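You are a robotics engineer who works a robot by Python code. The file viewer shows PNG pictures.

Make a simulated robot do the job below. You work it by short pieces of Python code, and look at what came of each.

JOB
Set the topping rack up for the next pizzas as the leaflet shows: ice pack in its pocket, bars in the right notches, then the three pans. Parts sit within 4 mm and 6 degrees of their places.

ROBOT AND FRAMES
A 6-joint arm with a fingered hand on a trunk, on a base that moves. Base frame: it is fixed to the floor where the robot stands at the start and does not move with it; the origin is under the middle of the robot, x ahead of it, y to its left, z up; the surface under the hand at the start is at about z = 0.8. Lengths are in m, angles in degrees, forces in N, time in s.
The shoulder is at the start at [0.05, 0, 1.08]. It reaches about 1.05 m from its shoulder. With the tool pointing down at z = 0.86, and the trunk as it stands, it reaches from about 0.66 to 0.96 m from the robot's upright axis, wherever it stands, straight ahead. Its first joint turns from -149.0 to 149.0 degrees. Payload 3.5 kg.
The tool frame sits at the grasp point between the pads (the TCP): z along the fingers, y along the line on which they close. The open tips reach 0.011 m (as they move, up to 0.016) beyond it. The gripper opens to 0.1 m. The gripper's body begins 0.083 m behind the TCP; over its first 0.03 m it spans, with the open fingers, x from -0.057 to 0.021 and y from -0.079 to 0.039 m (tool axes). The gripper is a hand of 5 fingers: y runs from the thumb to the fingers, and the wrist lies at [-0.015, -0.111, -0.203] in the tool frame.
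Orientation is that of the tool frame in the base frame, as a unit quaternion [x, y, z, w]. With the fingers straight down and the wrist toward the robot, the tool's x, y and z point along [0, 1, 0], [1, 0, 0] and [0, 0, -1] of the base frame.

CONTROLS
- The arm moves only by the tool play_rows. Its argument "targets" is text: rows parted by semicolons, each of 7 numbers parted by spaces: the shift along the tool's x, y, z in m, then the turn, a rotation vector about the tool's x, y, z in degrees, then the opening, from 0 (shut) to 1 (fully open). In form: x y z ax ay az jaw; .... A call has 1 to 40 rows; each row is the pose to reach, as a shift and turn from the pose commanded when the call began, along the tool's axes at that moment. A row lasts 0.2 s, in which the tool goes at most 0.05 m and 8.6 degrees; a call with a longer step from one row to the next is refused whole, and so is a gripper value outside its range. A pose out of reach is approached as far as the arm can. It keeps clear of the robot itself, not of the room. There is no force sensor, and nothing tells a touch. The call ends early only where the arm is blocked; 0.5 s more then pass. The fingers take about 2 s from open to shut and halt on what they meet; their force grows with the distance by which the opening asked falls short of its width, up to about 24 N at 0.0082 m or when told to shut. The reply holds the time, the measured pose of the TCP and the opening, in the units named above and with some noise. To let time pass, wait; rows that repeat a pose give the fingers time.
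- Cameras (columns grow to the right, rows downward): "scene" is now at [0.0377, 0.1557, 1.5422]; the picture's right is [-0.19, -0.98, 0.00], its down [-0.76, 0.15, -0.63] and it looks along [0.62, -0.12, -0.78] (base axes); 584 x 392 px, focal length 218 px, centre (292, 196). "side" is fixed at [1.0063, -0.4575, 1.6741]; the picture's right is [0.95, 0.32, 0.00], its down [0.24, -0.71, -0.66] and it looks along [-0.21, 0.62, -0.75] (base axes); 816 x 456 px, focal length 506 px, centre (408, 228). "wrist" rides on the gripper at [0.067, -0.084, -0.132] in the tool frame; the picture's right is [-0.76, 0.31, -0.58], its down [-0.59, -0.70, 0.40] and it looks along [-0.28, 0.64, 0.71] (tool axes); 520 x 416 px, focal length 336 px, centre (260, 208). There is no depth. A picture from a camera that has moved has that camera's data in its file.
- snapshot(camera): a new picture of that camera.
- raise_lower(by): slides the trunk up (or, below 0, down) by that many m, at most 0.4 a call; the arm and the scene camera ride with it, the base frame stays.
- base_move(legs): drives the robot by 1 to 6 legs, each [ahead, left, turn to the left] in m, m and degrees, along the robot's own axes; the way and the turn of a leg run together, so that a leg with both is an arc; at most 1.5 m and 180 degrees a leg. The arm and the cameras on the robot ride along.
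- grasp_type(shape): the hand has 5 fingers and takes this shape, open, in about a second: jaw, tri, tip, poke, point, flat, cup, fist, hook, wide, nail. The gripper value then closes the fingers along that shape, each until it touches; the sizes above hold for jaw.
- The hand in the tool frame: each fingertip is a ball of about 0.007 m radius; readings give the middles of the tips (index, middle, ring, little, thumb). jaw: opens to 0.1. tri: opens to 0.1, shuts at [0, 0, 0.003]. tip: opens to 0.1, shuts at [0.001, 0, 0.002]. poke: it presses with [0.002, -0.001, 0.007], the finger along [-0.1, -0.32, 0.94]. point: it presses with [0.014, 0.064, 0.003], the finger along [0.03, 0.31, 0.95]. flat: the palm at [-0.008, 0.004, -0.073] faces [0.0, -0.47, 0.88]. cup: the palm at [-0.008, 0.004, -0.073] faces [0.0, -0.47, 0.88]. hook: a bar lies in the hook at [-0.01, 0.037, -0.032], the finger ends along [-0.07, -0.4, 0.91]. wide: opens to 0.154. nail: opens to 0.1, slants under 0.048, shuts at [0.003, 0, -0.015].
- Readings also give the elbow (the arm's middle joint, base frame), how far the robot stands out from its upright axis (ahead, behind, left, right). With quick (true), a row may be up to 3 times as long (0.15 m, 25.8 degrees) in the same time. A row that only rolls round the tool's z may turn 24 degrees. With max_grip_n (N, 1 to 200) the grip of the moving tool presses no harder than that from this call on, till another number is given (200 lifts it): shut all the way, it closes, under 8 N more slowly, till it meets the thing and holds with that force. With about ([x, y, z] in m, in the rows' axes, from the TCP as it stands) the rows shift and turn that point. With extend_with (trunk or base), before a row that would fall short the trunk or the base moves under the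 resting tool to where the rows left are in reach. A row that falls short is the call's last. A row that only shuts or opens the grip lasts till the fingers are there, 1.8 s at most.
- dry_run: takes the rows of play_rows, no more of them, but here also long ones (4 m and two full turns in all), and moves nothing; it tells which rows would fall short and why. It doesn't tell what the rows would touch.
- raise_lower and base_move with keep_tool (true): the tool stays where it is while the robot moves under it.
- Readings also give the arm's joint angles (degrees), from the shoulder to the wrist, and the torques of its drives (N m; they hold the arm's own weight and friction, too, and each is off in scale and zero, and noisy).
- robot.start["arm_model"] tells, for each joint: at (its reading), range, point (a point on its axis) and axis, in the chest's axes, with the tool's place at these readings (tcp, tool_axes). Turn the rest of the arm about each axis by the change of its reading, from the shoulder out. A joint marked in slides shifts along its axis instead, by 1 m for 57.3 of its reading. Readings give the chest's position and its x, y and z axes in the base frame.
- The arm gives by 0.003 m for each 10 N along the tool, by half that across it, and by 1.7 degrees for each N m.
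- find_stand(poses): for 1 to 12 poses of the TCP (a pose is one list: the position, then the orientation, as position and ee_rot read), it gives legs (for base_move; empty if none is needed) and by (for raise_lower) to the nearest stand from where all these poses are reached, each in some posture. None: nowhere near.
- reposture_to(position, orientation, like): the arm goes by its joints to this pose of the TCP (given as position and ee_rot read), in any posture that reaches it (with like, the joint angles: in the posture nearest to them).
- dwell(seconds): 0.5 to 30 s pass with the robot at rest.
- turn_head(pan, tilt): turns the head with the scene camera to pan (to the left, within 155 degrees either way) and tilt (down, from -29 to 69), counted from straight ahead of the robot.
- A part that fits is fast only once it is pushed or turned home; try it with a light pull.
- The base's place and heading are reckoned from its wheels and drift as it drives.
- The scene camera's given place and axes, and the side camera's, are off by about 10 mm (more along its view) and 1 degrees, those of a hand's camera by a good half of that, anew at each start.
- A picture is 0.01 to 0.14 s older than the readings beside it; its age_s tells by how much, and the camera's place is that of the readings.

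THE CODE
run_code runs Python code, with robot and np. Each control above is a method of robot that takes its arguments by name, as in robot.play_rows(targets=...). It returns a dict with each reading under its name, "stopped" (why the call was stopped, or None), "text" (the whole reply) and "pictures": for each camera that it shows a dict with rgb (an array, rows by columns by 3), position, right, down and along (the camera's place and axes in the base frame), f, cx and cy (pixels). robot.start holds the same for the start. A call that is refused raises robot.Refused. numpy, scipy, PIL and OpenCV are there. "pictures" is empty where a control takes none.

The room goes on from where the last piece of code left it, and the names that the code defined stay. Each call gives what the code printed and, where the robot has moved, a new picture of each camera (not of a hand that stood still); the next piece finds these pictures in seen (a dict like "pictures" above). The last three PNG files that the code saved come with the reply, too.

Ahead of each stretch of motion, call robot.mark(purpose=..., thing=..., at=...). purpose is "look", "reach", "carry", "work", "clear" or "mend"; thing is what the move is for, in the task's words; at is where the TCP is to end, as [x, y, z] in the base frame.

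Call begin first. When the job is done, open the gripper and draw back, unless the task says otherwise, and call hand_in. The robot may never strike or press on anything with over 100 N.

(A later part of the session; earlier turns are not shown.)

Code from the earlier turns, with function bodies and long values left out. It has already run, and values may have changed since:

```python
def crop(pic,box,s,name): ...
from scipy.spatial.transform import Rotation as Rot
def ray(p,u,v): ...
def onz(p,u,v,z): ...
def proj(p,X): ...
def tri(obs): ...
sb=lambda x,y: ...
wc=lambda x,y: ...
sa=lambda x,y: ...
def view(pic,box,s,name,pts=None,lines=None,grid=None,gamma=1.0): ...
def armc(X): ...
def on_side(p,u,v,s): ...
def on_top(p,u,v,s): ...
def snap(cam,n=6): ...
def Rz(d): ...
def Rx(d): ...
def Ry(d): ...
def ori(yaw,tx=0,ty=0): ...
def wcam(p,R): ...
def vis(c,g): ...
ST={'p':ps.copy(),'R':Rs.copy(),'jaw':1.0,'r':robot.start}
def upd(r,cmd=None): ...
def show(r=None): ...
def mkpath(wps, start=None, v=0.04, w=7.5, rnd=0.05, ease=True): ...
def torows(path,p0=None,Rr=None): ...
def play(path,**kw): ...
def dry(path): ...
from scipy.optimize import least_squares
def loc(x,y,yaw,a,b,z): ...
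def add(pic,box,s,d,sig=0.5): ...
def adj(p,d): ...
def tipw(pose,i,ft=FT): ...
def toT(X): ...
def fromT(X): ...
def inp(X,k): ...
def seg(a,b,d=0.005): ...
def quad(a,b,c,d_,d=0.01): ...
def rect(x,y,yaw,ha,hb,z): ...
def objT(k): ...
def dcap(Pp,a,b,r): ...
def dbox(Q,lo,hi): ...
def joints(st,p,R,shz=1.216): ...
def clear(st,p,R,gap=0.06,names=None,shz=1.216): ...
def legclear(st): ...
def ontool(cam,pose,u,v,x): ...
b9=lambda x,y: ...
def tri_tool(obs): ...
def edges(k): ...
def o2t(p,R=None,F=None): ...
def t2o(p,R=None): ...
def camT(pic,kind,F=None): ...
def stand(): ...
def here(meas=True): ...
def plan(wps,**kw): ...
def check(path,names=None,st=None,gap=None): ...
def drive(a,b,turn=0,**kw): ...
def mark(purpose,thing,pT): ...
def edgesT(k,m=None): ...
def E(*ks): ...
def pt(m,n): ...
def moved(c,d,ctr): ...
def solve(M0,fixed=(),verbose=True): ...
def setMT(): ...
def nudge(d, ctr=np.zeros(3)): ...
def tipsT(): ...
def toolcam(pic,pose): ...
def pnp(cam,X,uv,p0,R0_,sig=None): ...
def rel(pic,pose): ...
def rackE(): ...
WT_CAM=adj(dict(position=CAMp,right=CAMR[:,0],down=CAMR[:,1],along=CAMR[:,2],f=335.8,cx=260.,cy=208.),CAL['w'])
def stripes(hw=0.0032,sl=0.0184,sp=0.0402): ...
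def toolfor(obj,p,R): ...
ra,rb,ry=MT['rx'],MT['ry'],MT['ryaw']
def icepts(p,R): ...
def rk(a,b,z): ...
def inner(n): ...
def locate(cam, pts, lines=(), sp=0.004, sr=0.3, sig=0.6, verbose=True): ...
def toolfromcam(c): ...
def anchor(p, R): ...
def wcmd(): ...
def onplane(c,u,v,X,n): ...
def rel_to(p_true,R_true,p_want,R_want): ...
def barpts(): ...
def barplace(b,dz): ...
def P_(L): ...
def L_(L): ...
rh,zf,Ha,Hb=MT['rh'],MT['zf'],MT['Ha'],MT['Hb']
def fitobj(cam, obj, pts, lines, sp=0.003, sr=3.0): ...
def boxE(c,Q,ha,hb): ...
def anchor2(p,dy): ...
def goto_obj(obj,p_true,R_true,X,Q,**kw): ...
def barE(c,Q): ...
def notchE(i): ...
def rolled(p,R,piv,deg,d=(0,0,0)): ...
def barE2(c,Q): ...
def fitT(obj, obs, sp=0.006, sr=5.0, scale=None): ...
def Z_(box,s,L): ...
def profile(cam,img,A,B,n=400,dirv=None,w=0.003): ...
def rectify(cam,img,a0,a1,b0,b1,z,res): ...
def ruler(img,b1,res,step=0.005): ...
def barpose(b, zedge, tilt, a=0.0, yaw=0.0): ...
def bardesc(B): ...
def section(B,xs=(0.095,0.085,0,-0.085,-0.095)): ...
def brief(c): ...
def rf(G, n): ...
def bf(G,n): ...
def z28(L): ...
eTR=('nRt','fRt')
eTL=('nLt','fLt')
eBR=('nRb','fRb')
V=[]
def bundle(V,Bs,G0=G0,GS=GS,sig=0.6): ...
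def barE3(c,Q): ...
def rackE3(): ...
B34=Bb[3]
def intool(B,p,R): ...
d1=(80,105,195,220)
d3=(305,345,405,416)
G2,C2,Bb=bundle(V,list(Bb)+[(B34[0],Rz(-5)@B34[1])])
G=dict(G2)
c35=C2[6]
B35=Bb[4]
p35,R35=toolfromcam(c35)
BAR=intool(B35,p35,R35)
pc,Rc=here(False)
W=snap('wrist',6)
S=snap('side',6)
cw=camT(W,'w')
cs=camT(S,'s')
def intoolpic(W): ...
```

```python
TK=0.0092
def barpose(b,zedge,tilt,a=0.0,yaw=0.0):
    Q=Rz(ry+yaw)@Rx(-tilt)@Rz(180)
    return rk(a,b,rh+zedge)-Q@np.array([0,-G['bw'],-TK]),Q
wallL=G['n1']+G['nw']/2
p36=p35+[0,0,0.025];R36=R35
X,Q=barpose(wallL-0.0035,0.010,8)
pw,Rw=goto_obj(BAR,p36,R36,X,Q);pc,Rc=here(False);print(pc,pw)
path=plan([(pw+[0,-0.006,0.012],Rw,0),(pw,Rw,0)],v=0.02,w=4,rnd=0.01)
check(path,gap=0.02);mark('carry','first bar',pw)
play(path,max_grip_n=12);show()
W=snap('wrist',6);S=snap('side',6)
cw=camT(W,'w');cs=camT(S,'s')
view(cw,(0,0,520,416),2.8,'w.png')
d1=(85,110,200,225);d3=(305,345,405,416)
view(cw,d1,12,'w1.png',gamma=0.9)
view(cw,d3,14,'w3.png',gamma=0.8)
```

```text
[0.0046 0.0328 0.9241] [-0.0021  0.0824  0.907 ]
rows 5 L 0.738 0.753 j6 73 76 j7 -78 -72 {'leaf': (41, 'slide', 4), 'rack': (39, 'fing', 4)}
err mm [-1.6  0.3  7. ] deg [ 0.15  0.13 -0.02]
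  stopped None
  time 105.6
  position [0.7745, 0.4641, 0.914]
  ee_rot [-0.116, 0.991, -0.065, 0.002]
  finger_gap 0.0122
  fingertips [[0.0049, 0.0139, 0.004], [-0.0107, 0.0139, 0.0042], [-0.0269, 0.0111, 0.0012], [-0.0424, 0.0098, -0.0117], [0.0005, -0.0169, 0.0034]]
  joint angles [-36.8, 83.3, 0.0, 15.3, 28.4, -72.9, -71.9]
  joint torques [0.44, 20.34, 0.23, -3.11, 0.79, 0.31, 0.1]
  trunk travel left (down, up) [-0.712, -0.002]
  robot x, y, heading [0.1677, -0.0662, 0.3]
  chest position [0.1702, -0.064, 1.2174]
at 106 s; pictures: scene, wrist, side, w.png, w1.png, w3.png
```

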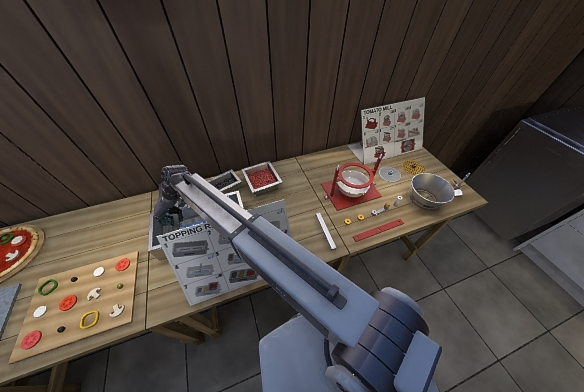

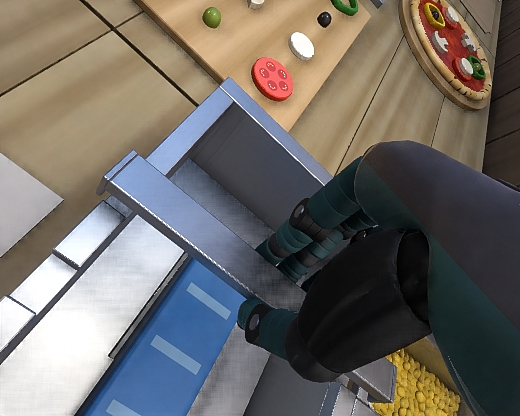

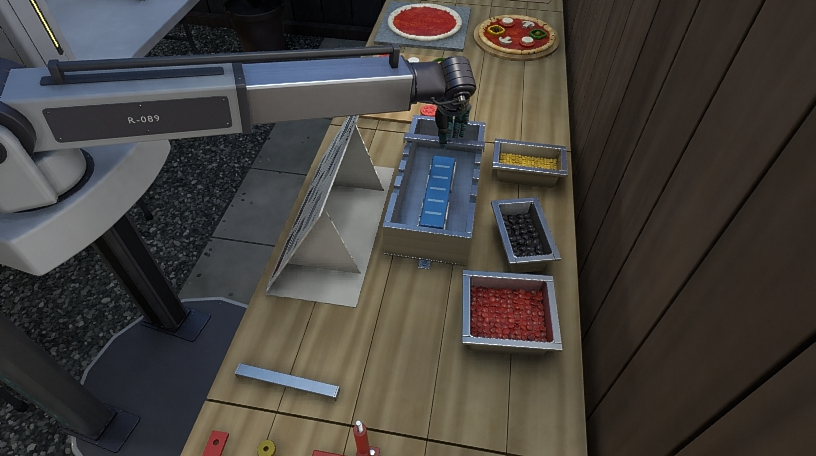

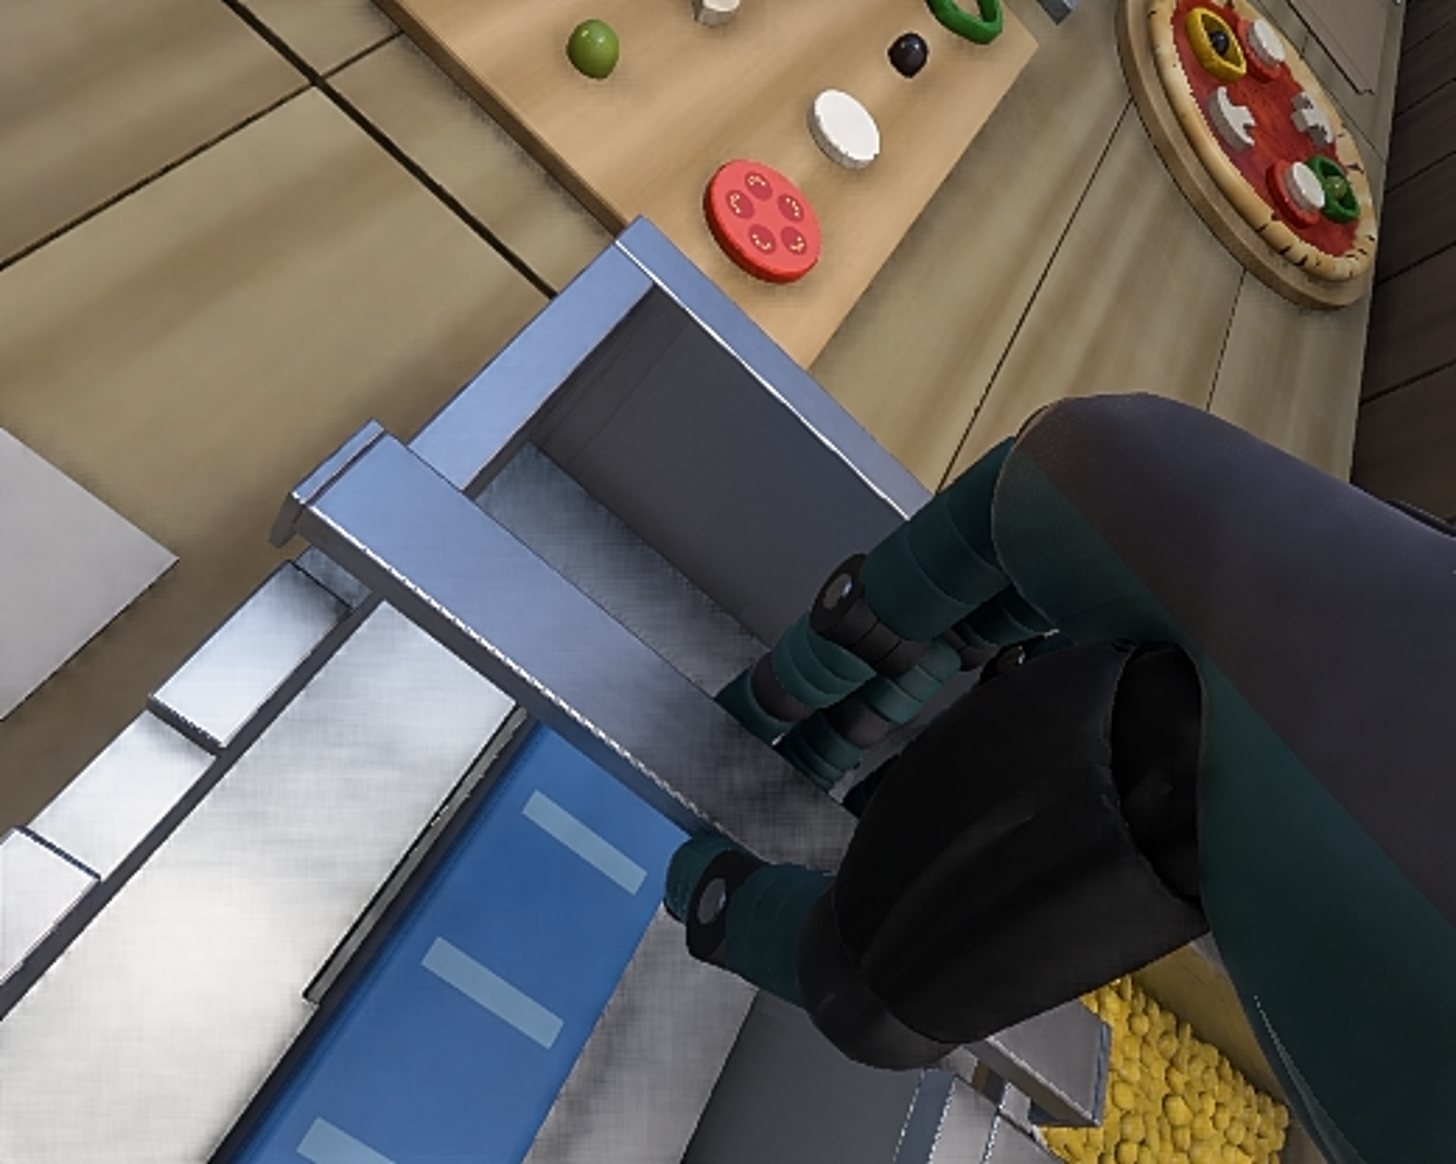

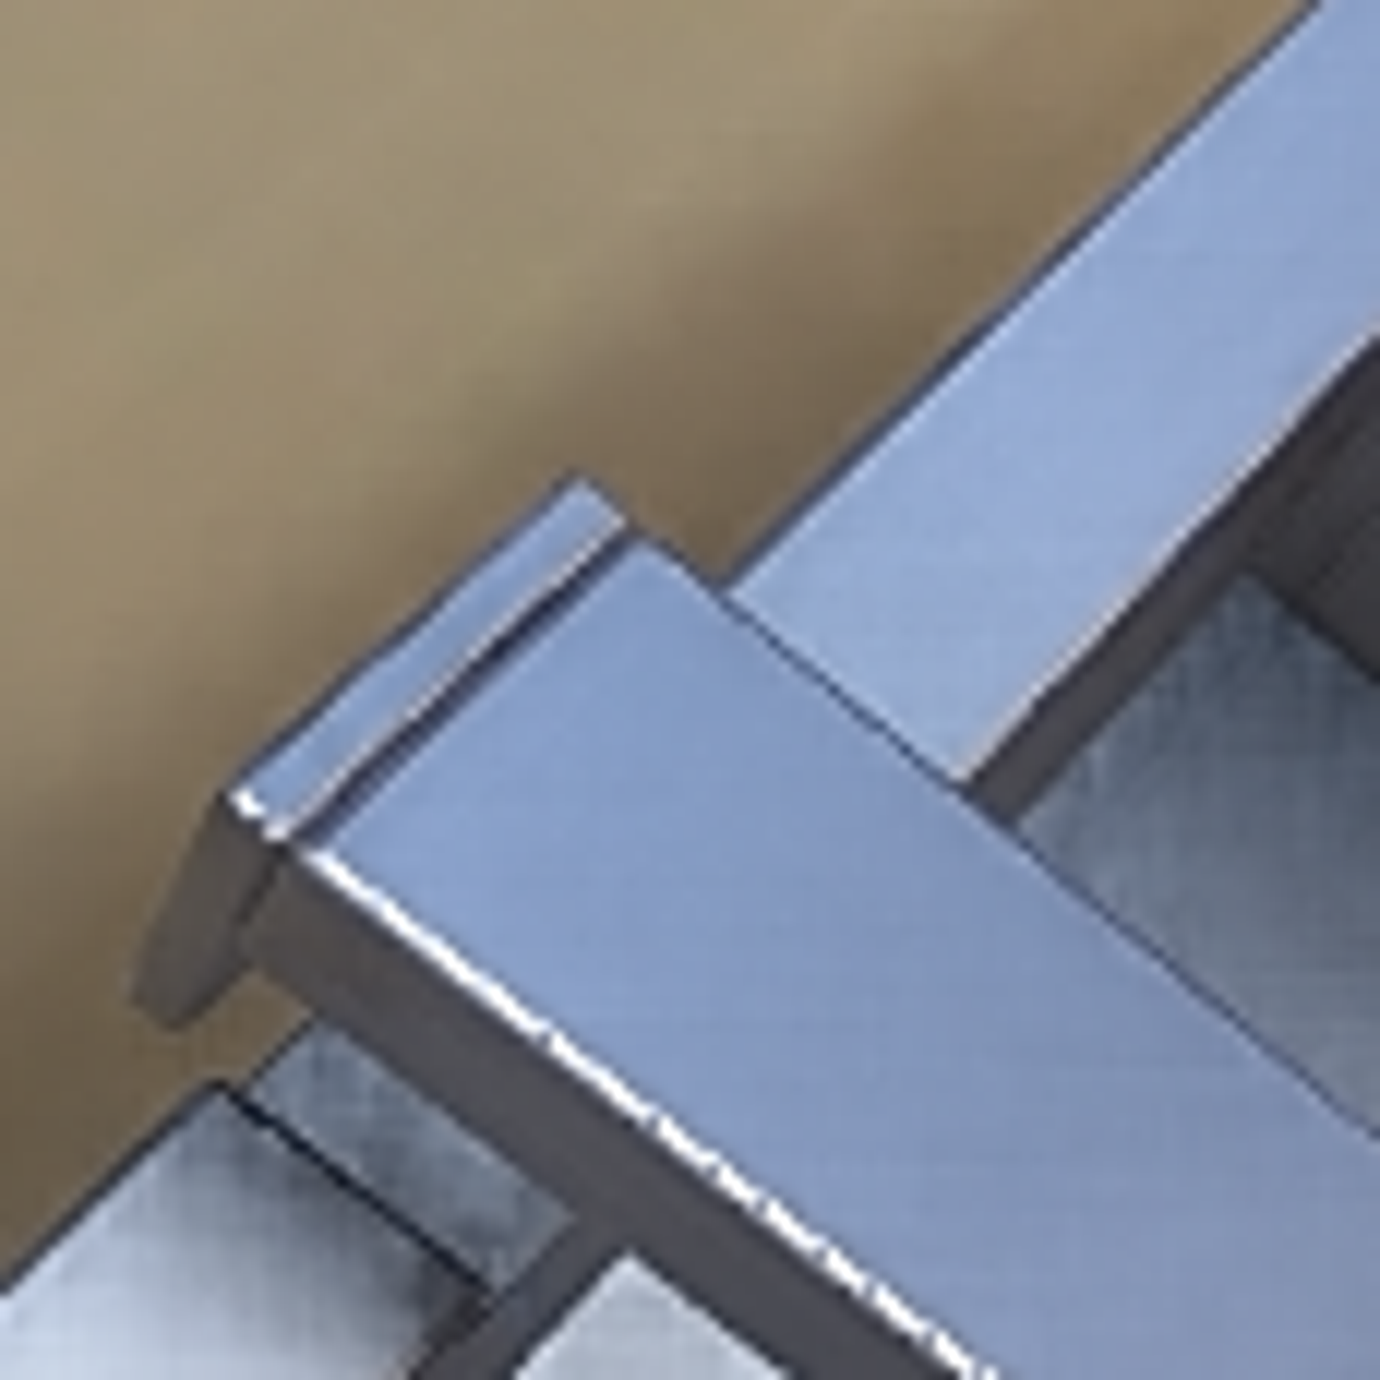

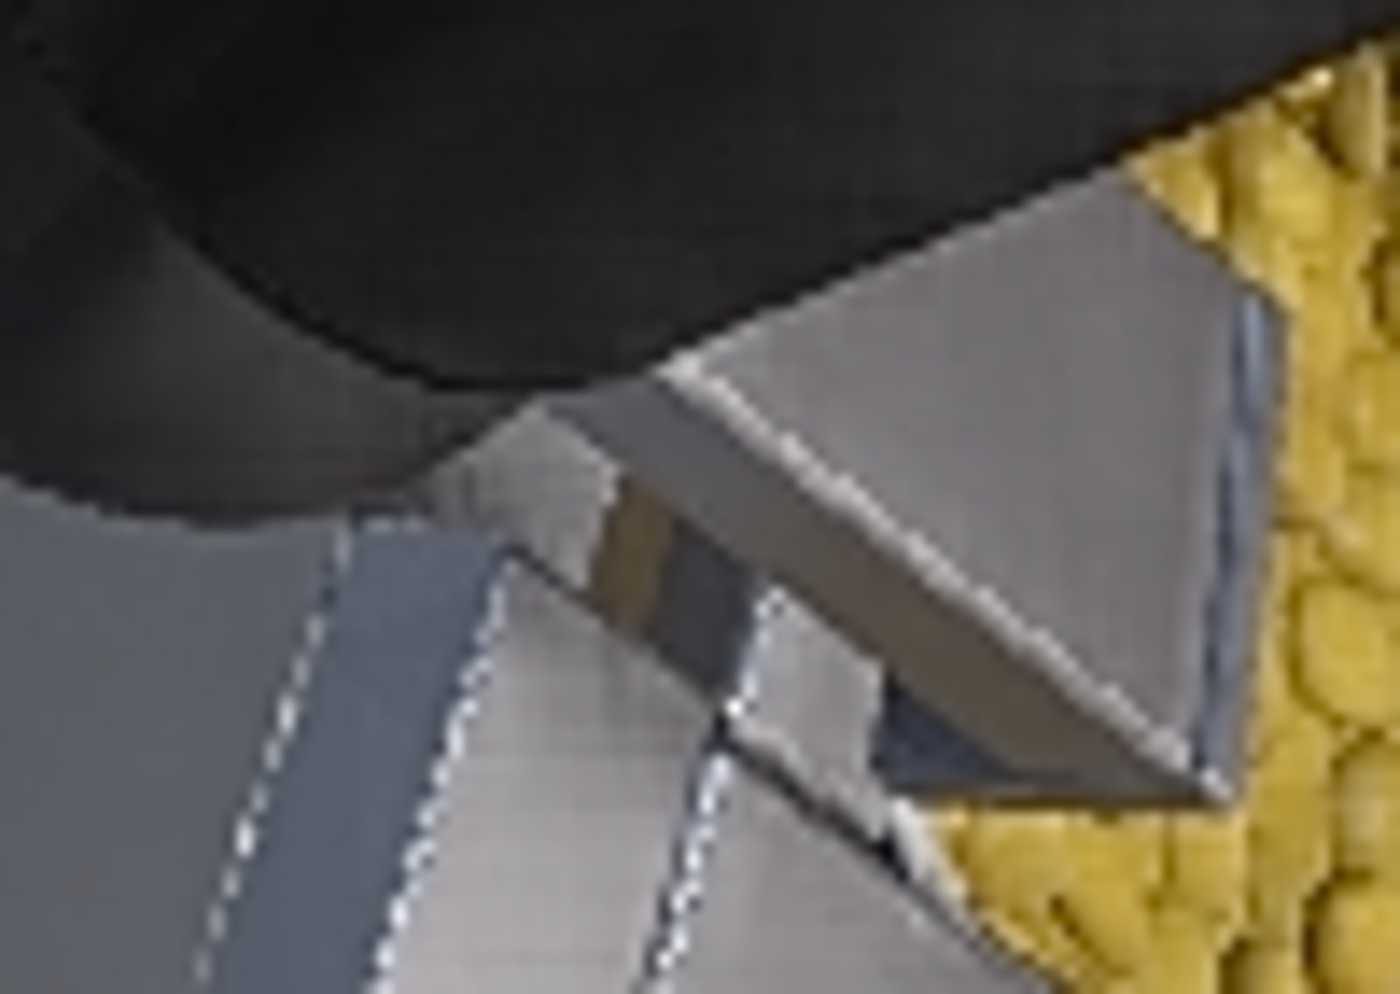

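```python
def ld(c,X1,X2,u,v):
    n=np.cross(X1-c['position'],X2-c['position']);l=np.array([n@c['right'],n@c['down'],n@c['along']])
    return [(l[0]*(u-c['cx'])+l[1]*(v-c['cy'])+l[2]*c['f'])/np.hypot(l[0],l[1])]
def loc2(cam,rp,rl=(),sp=0.004,sr=0.5):
    c=locate(cam,[(rf(G,n),u,v) for n,u,v in rp],[(rf(G,a),rf(G,b),u,v) for a,b,u,v in rl],sp=sp,sr=sr);p,R=toolfromcam(c)
    print('tool',np.round(p,4),'cmd',np.round(here(False)[0],4),np.round(np.degrees(Rot.from_matrix(R@here(False)[1].T).as_rotvec()),2));return c,p,R
def fitbar(obj,bp,bl_,sp=(0.002,0.002,0.0005),sr=(1.5,0.3,2)):
    q,Q=obj
    def mk(x): return q+x[:3],Rot.from_rotvec(x[3:]).as_matrix()@Q
    def res(x):
        a,A=mk(x);Wd=lambda n:a+A@bf(G,n)
        return np.concatenate([proj(WT_CAM,Wd(n))-[u,w] for n,u,w in bp]+[ld(WT_CAM,Wd(m),Wd(n),u,w) for m,n,u,w in bl_])
    s=least_squares(lambda x:np.r_[res(x)/0.5,x[:3]/np.array(sp),x[3:]/np.radians(sr)],np.zeros(6),loss='soft_l1',f_scale=2)
    print('bar moved',np.round(s.x[:3]*1000,1),np.round(np.degrees(s.x[3:]),2),np.round(res(s.x),1));return mk(s.x)
def gaps(B,nb):
    q,Q=B
    for nm,x in(('near',0.085),('far',-0.085)):
        f=lambda y,z:Rz(-ry)@(q+Q@[x,y,z]-rk(0,nb,rh))*1000
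        BL=f(-G['bw'],-TK);BR=f(G['bw'],-TK);h=G['nw']*500
        print(nm,'BL gap %.1f z %.1f | BR gap %.1f z %.1f'%(h-BL[1],BL[2],BR[1]+h,BR[2]))
    print('a offset %.1f'%((q-rk(0,nb,rh))[0]*1000));bardesc((q,Q)) if 0 else print('yaw %.2f pitch %.2f roll %.2f'%(np.degrees(np.arctan2(-Q[1,0],-Q[0,0]))-ry,np.degrees(np.arcsin(Q[2,0])),np.degrees(np.arcsin(Q[2,1]))))
rp=z28([('CoNL',641,215),('CiNL',656,283),('n2o',148,696),('n2i',224,747),('n3o',20,824),('n3i',101,878)])+Z_(d1,12,[('n1o',213,1075),('n1i',497,1298)])+Z_(d3,14,[('f1i',512,548),('f1o',725,722),('f1ib',350,520)])
rl=z28([('CoNL','CoFL',933,495),('CiNL','CiFL',907,521)])+Z_(d1,12,[('CoNL','CoNR',718,585),('CiNL','CiNR',970,785)])
c37,p37,R37=loc2(cw,rp,rl)
bp=Z_(d1,12,[('nRt',222,790),('nLt',577,465),('nRf',128,998)])+Z_(d3,14,[('fRt',1240,815),('fLt',1292,312)])
bl_=Z_(d1,12,[(*eTR,990,1375),(*eTL,1378,1135),(*eTL,650,540),(*eBR,790,1378),(*eBR,255,972)])+Z_(d3,14,[(*eTR,668,370),(*eTL,1120,165),(*eBR,540,405),(*eBR,1020,775)])
BAR2=fitbar(BAR,bp,bl_)
gaps((p37+R37@BAR2[0],R37@BAR2[1]),G['n1'])
BAR3=fitbar(BAR,bp,bl_,sp=(0.01,)*3,sr=(5,5,5))
gaps((p37+R37@BAR3[0],R37@BAR3[1]),G['n1'])
```

```text
shift mm [ 3.2  0.3 -2.4] turn [-0.04  0.24  0.32] rms 0.46 sd [0.7 0.6 0.7]
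[ 0.6  0.3  0.1  0.   0.7 -0.1 -0.3  0.1 -0.8  0.2 -0.   0.2  0.6  0.4 -0.5 -0.7 -0.2 -0.1 -0.4 -0.9  0.7  0.2 -0.2  0.1  0.5 -0.6]
tool [-0.0013  0.0825  0.9118] cmd [-0.0021  0.0824  0.907 ] [0.15 0.23 0.41]
bar moved [-0.  -0.4  0. ] [-0.56  0.02 -0.47] [ 0.1 -0.   0.   0.8 -0.5 -0.4  0.1 -0.2  0.1  0.2 -1.  -0.   0.3  0.   0.5  0.4 -0.4  0.1  0. ]
near BL gap 4.7 z 12.3 | BR gap -1.2 z 14.9
far BL gap 3.1 z 11.1 | BR gap 0.3 z 13.7
a offset 0.6
yaw 0.52 pitch 0.40 roll 7.42
bar moved [-0.  -0.5  0. ] [-0.67  0.03 -0.48] [ 0.1  0.   0.1  0.8 -0.5 -0.5  0.  -0.2  0.1  0.2 -1.   0.   0.4  0.   0.5  0.4 -0.4  0.1  0. ]
near BL gap 4.7 z 12.3 | BR gap -1.2 z 14.9
far BL gap 3.1 z 11.1 | BR gap 0.4 z 13.7
a offset 0.6
yaw 0.53 pitch 0.43 roll 7.31
at 106 s; pictures: none, as the robot has not moved
```

```python
BAR=BAR2
X,Q=barpose(wallL-0.0032,-0.0013,7.5)
pw,Rw=goto_obj(BAR,p37,R37,X,Q);pc,Rc=here(False)
path=plan([(pw+[0,0,0.007],Rw,0),(pw,Rw,0)],v=0.005,w=2,rnd=0.001)
check(path,gap=0.02);mark('carry','first bar',pw)
play(path,max_grip_n=12);show()
W=snap('wrist',6);S=snap('side',6)
cw=camT(W,'w');cs=camT(S,'s')
view(cw,(0,0,520,416),2.8,'w.png')
view(cw,d1,12,'w1.png',gamma=0.9)
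view(cw,d3,14,'w3.png',gamma=0.8)
```

```text
rows 5 L 0.751 0.752 j6 71 72 j7 -72 -72 {'leaf': (31, 'slide', 4), 'rack': (34, 'fing', 3), 'ice': (51, 'fing', 4)}
err mm [-1.2 -0.5  6.2] deg [ 0.11 -0.08 -0.05]
  stopped None
  time 106.8
  position [0.7743, 0.464, 0.9002]
  ee_rot [-0.111, 0.992, -0.066, 0.007]
  finger_gap 0.0121
  fingertips [[0.0049, 0.0139, 0.004], [-0.0107, 0.0139, 0.0042], [-0.0269, 0.0111, 0.0012], [-0.0424, 0.0098, -0.0117], [0.0005, -0.0169, 0.0034]]
  joint angles [-37.0, 82.2, 0.0, 15.3, 28.1, -71.4, -71.9]
  joint torques [0.58, 20.56, 0.35, -3.68, 0.79, 0.31, 0.02]
  trunk travel left (down, up) [-0.712, -0.002]
  robot x, y, heading [0.1677, -0.0662, 0.3]
  chest position [0.1701, -0.064, 1.2174]
at 107 s; pictures: scene, wrist, side, w.png, w1.png, w3.png
```

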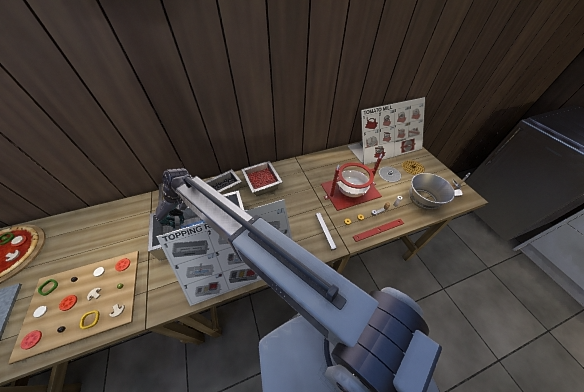

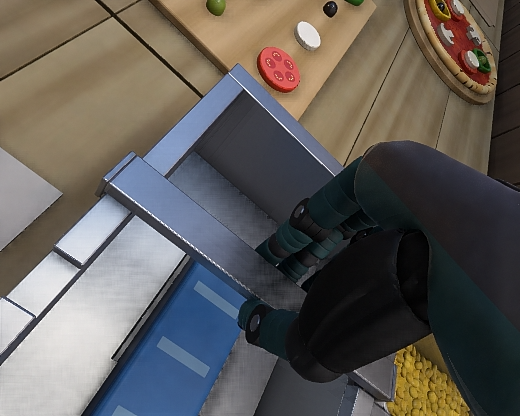

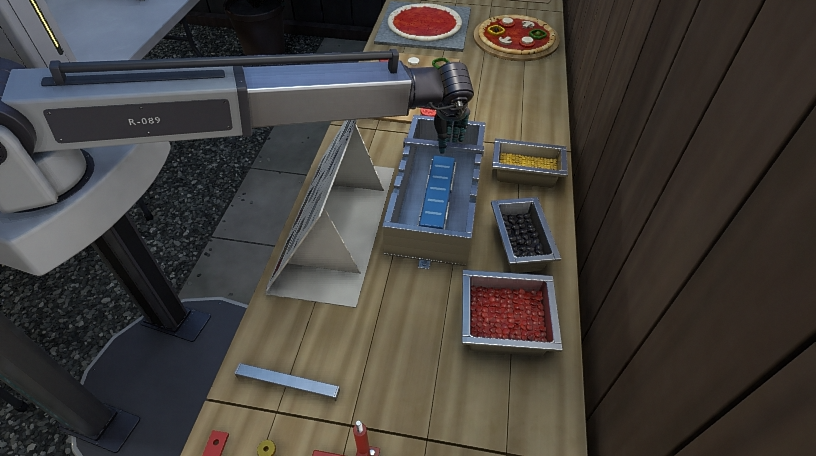

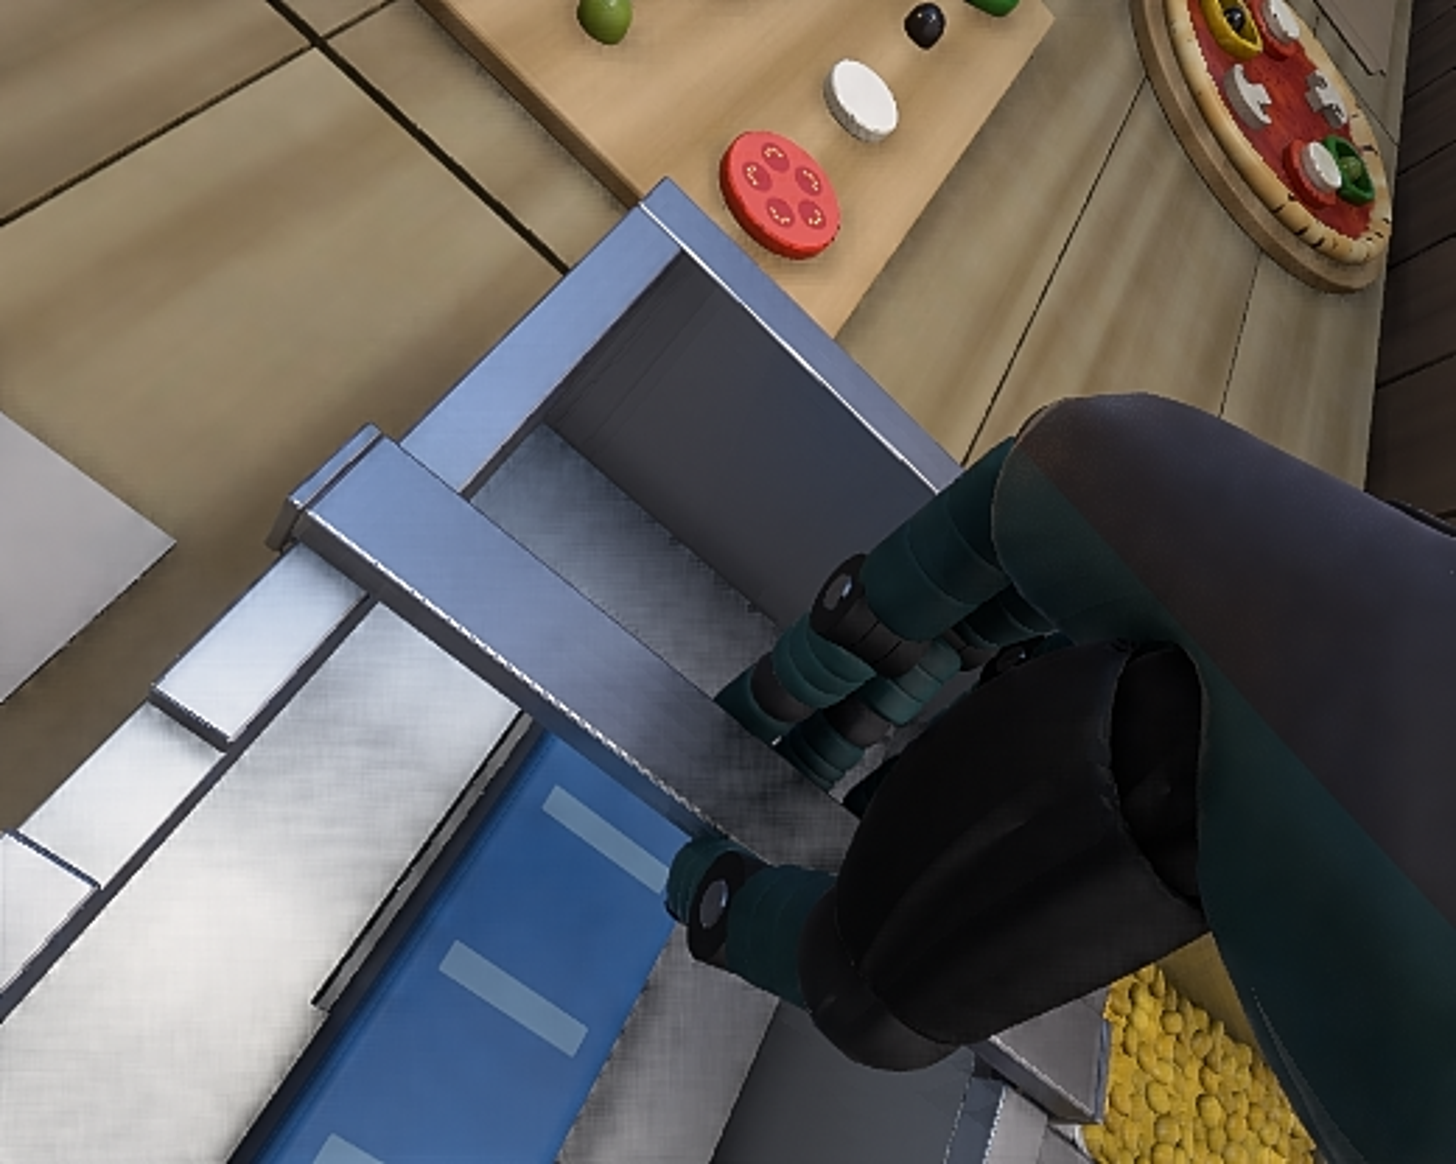

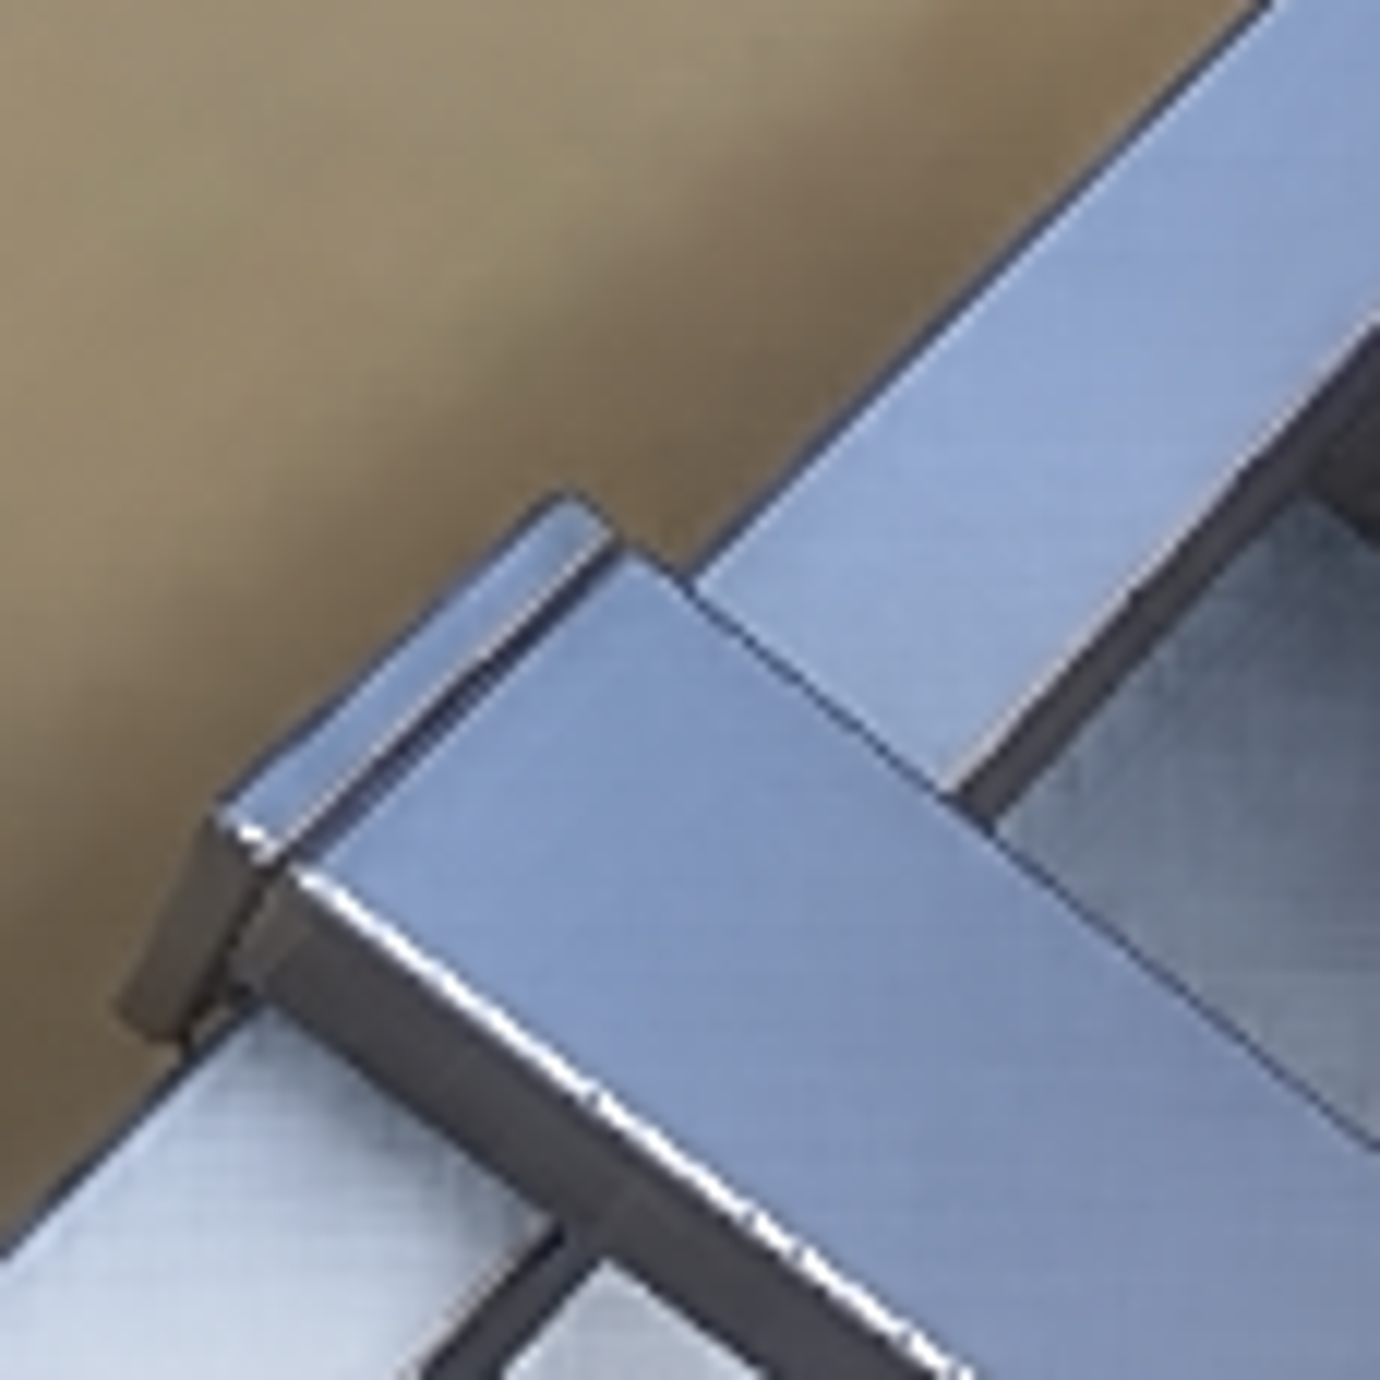

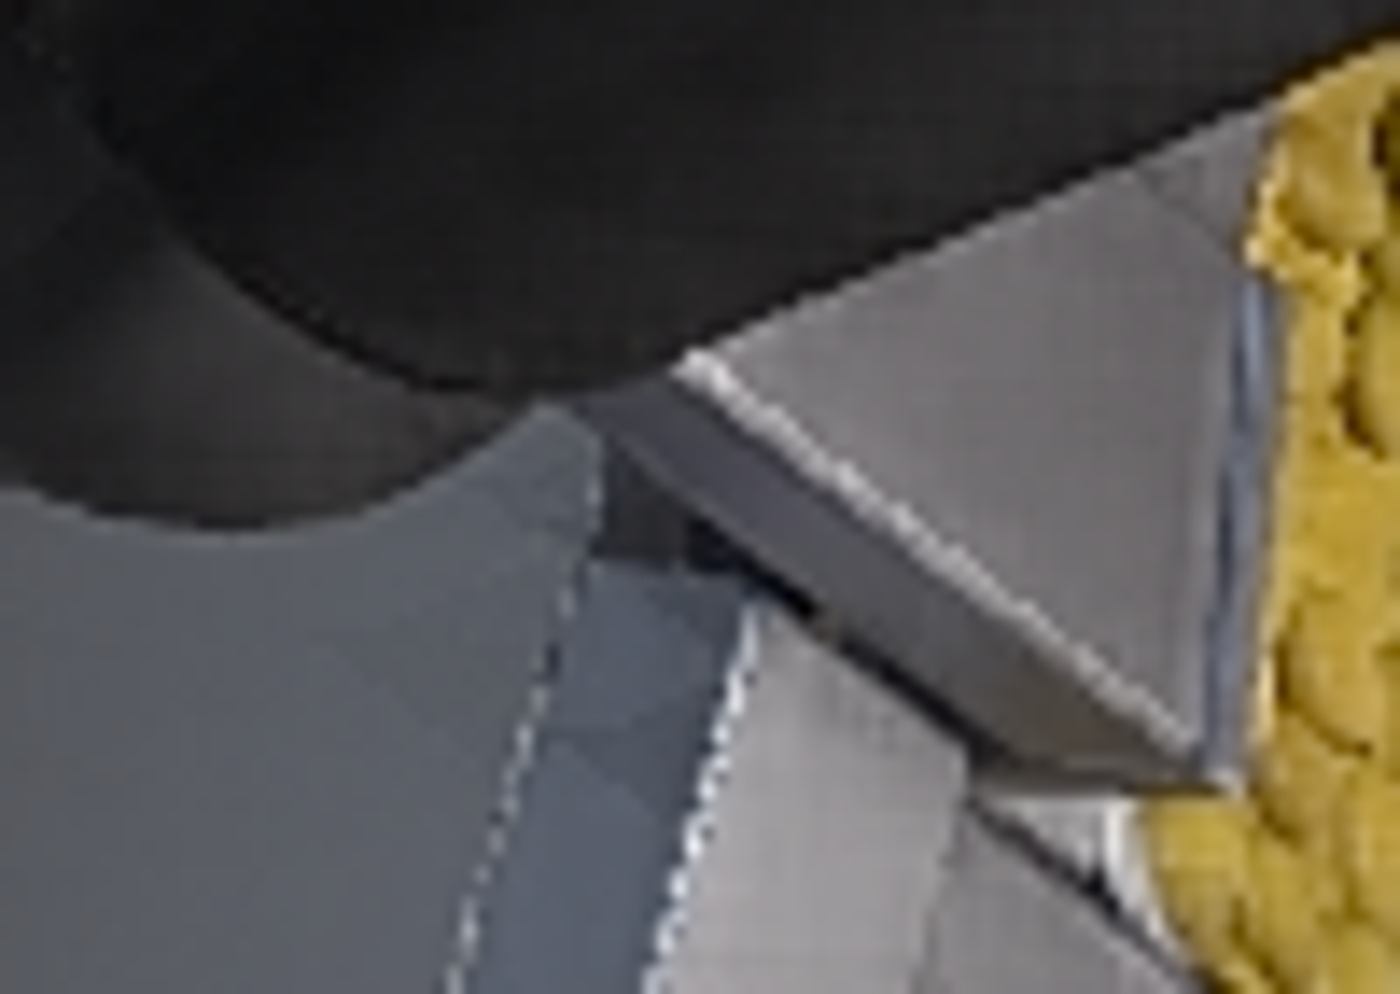

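```python
rp=z28([('CoNL',667,177),('CiNL',683,249),('n2o',151,685),('n2i',232,741),('n3o',8,828),('n3i',100,885)])+Z_(d3,14,[('f1i',755,590),('f1o',975,750),('f1ib',592,555)])
rl=z28([('CoNL','CoFL',962,465),('CiNL','CiFL',937,493)])+Z_(d1,12,[('CoNL','CoNR',685,575),('CiNL','CiNR',955,795),('CoNL','CoNR',245,1005),('CiNL','CiNR',550,1222)])
c38,p38,R38=loc2(cw,rp,rl)
bp=Z_(d1,12,[('nRt',212,815),('nLt',565,485),('nRf',112,1015)])+Z_(d3,14,[('fRt',1245,800),('fLt',1292,300)])
bl_=Z_(d1,12,[(*eTR,962,1375),(*eTL,1378,1150),(*eTL,640,553),(*eBR,768,1378),(*eBR,275,1005)])+Z_(d3,14,[(*eTR,680,368),(*eTL,1130,170),(*eBR,560,405),(*eBR,1020,770)])
BAR2=fitbar(BAR,bp,bl_)
gaps((p38+R38@BAR2[0],R38@BAR2[1]),G['n1'])
BAR3=fitbar(BAR,bp,bl_,sp=(0.01,)*3,sr=(5,5,5))
gaps((p38+R38@BAR3[0],R38@BAR3[1]),G['n1'])
view(cs,(395,105,505,180),13,'s.png',gamma=0.8)
```

```text
shift mm [ 2.6 -0.3 -0.8] turn [-0.14  0.27  0.36] rms 0.25 sd [0.7 0.6 0.7]
[ 0.1 -0.1 -0.1 -0.4  0.2  0.1 -0.1  0.1 -0.  -0.3  0.   0.2  0.3 -0.3 -0.   0.2 -0.1  0.2 -0.4 -0.1  0.  -0.7  0.3  0.2]
tool [-0.0021  0.0829  0.8977] cmd [-0.0027  0.0831  0.894 ] [0.01 0.16 0.39]
bar moved [-0.2 -0.1  0.1] [ 0.14  0.06 -0.44] [ 0.2 -0.5  0.1  0.4 -0.1 -0.3 -0.1 -0.   0.   0.2 -0.8 -0.   0.2 -0.2  0.   0.2 -0.  -0.3  0.5]
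near BL gap 4.3 z -2.4 | BR gap -0.8 z 0.4
far BL gap 3.1 z -2.5 | BR gap 0.4 z 0.3
a offset 0.0
yaw 0.41 pitch 0.04 roll 7.77
bar moved [-0.2 -0.2  0. ] [ 0.18  0.11 -0.47] [ 0.2 -0.5  0.1  0.4 -0.1 -0.2 -0.1 -0.  -0.   0.2 -0.8 -0.   0.2 -0.2 -0.   0.2 -0.  -0.3  0.5]
near BL gap 4.4 z -2.3 | BR gap -0.8 z 0.5
far BL gap 3.1 z -2.5 | BR gap 0.4 z 0.2
a offset 0.1
yaw 0.43 pitch 0.09 roll 7.82
at 107 s; pictures: s.png
```

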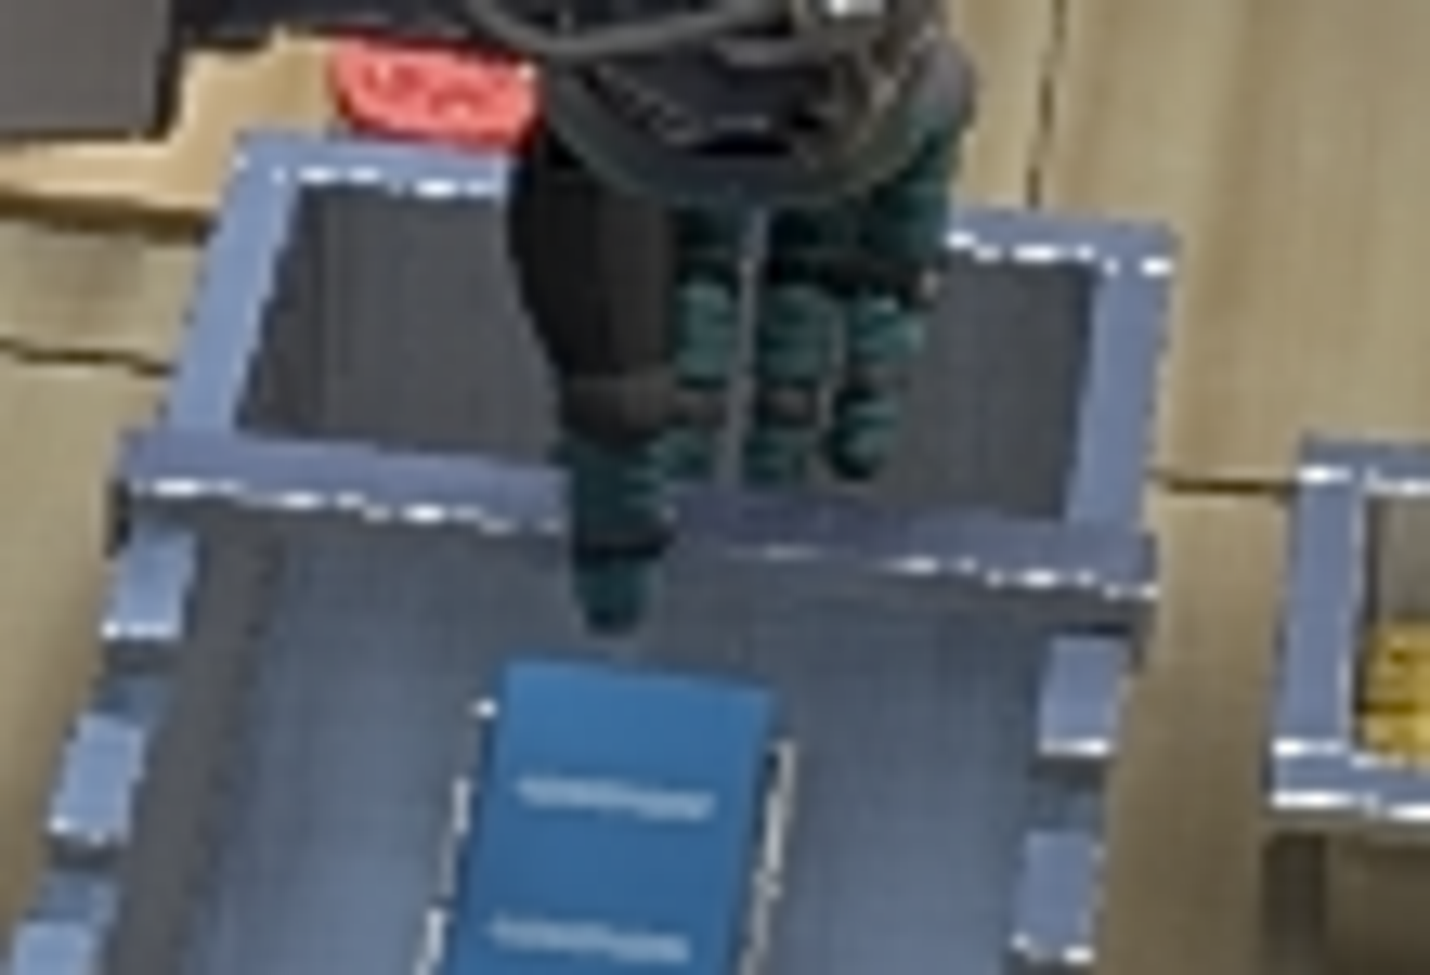

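```python
BAR=BAR2
w1=goto_obj(BAR,p38,R38,*barpose(wallL-0.0010,-0.0022,7.5,yaw=-0.15))
w2=goto_obj(BAR,p38,R38,*barpose(wallL-0.0012,-0.0052,4.5,yaw=-0.15))
path=[(*t2o(*w1),0),(*t2o(*w1),0)]+mkpath([(*t2o(*w2),0)],start=(*t2o(*w1),0),v=0.0015,w=1.5,ease=False)
check(path,gap=0.02);mark('carry','first bar',w2[0])
play(path,max_grip_n=12);show()
W=snap('wrist',6);S=snap('side',6)
cw=camT(W,'w');cs=camT(S,'s')
view(cw,(0,0,520,416),2.8,'w.png')
view(cw,d1,12,'w1.png',gamma=0.9)
view(cw,d3,14,'w3.png',gamma=0.8)
```

```text
rows 5 L 0.748 0.752 j6 69 71 j7 -74 -71 {'leaf': (24, 'slide', 4), 'rack': (33, 'fing', 2), 'ice': (49, 'fing', 4)}
err mm [-1.9 -0.5  5.7] deg [-0.19 -0.05 -0.08]
  stopped None
  time 108.0
  position [0.7732, 0.466, 0.8965]
  ee_rot [-0.106, 0.994, -0.04, 0.005]
  finger_gap 0.0121
  fingertips [[0.0053, 0.0129, 0.0027], [-0.0101, 0.0133, 0.004], [-0.0266, 0.0117, 0.0005], [-0.0424, 0.0098, -0.0117], [0.0002, -0.0182, 0.004]]
  joint angles [-36.4, 81.6, 0.0, 15.1, 31.3, -69.8, -73.3]
  joint torques [-0.32, 20.46, 0.15, -2.99, 1.04, 0.32, 0.09]
  trunk travel left (down, up) [-0.712, -0.002]
  robot x, y, heading [0.1677, -0.0662, 0.3]
  chest position [0.1701, -0.0642, 1.2174]
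at 108 s; pictures: scene, wrist, side, w.png, w1.png, w3.png
```

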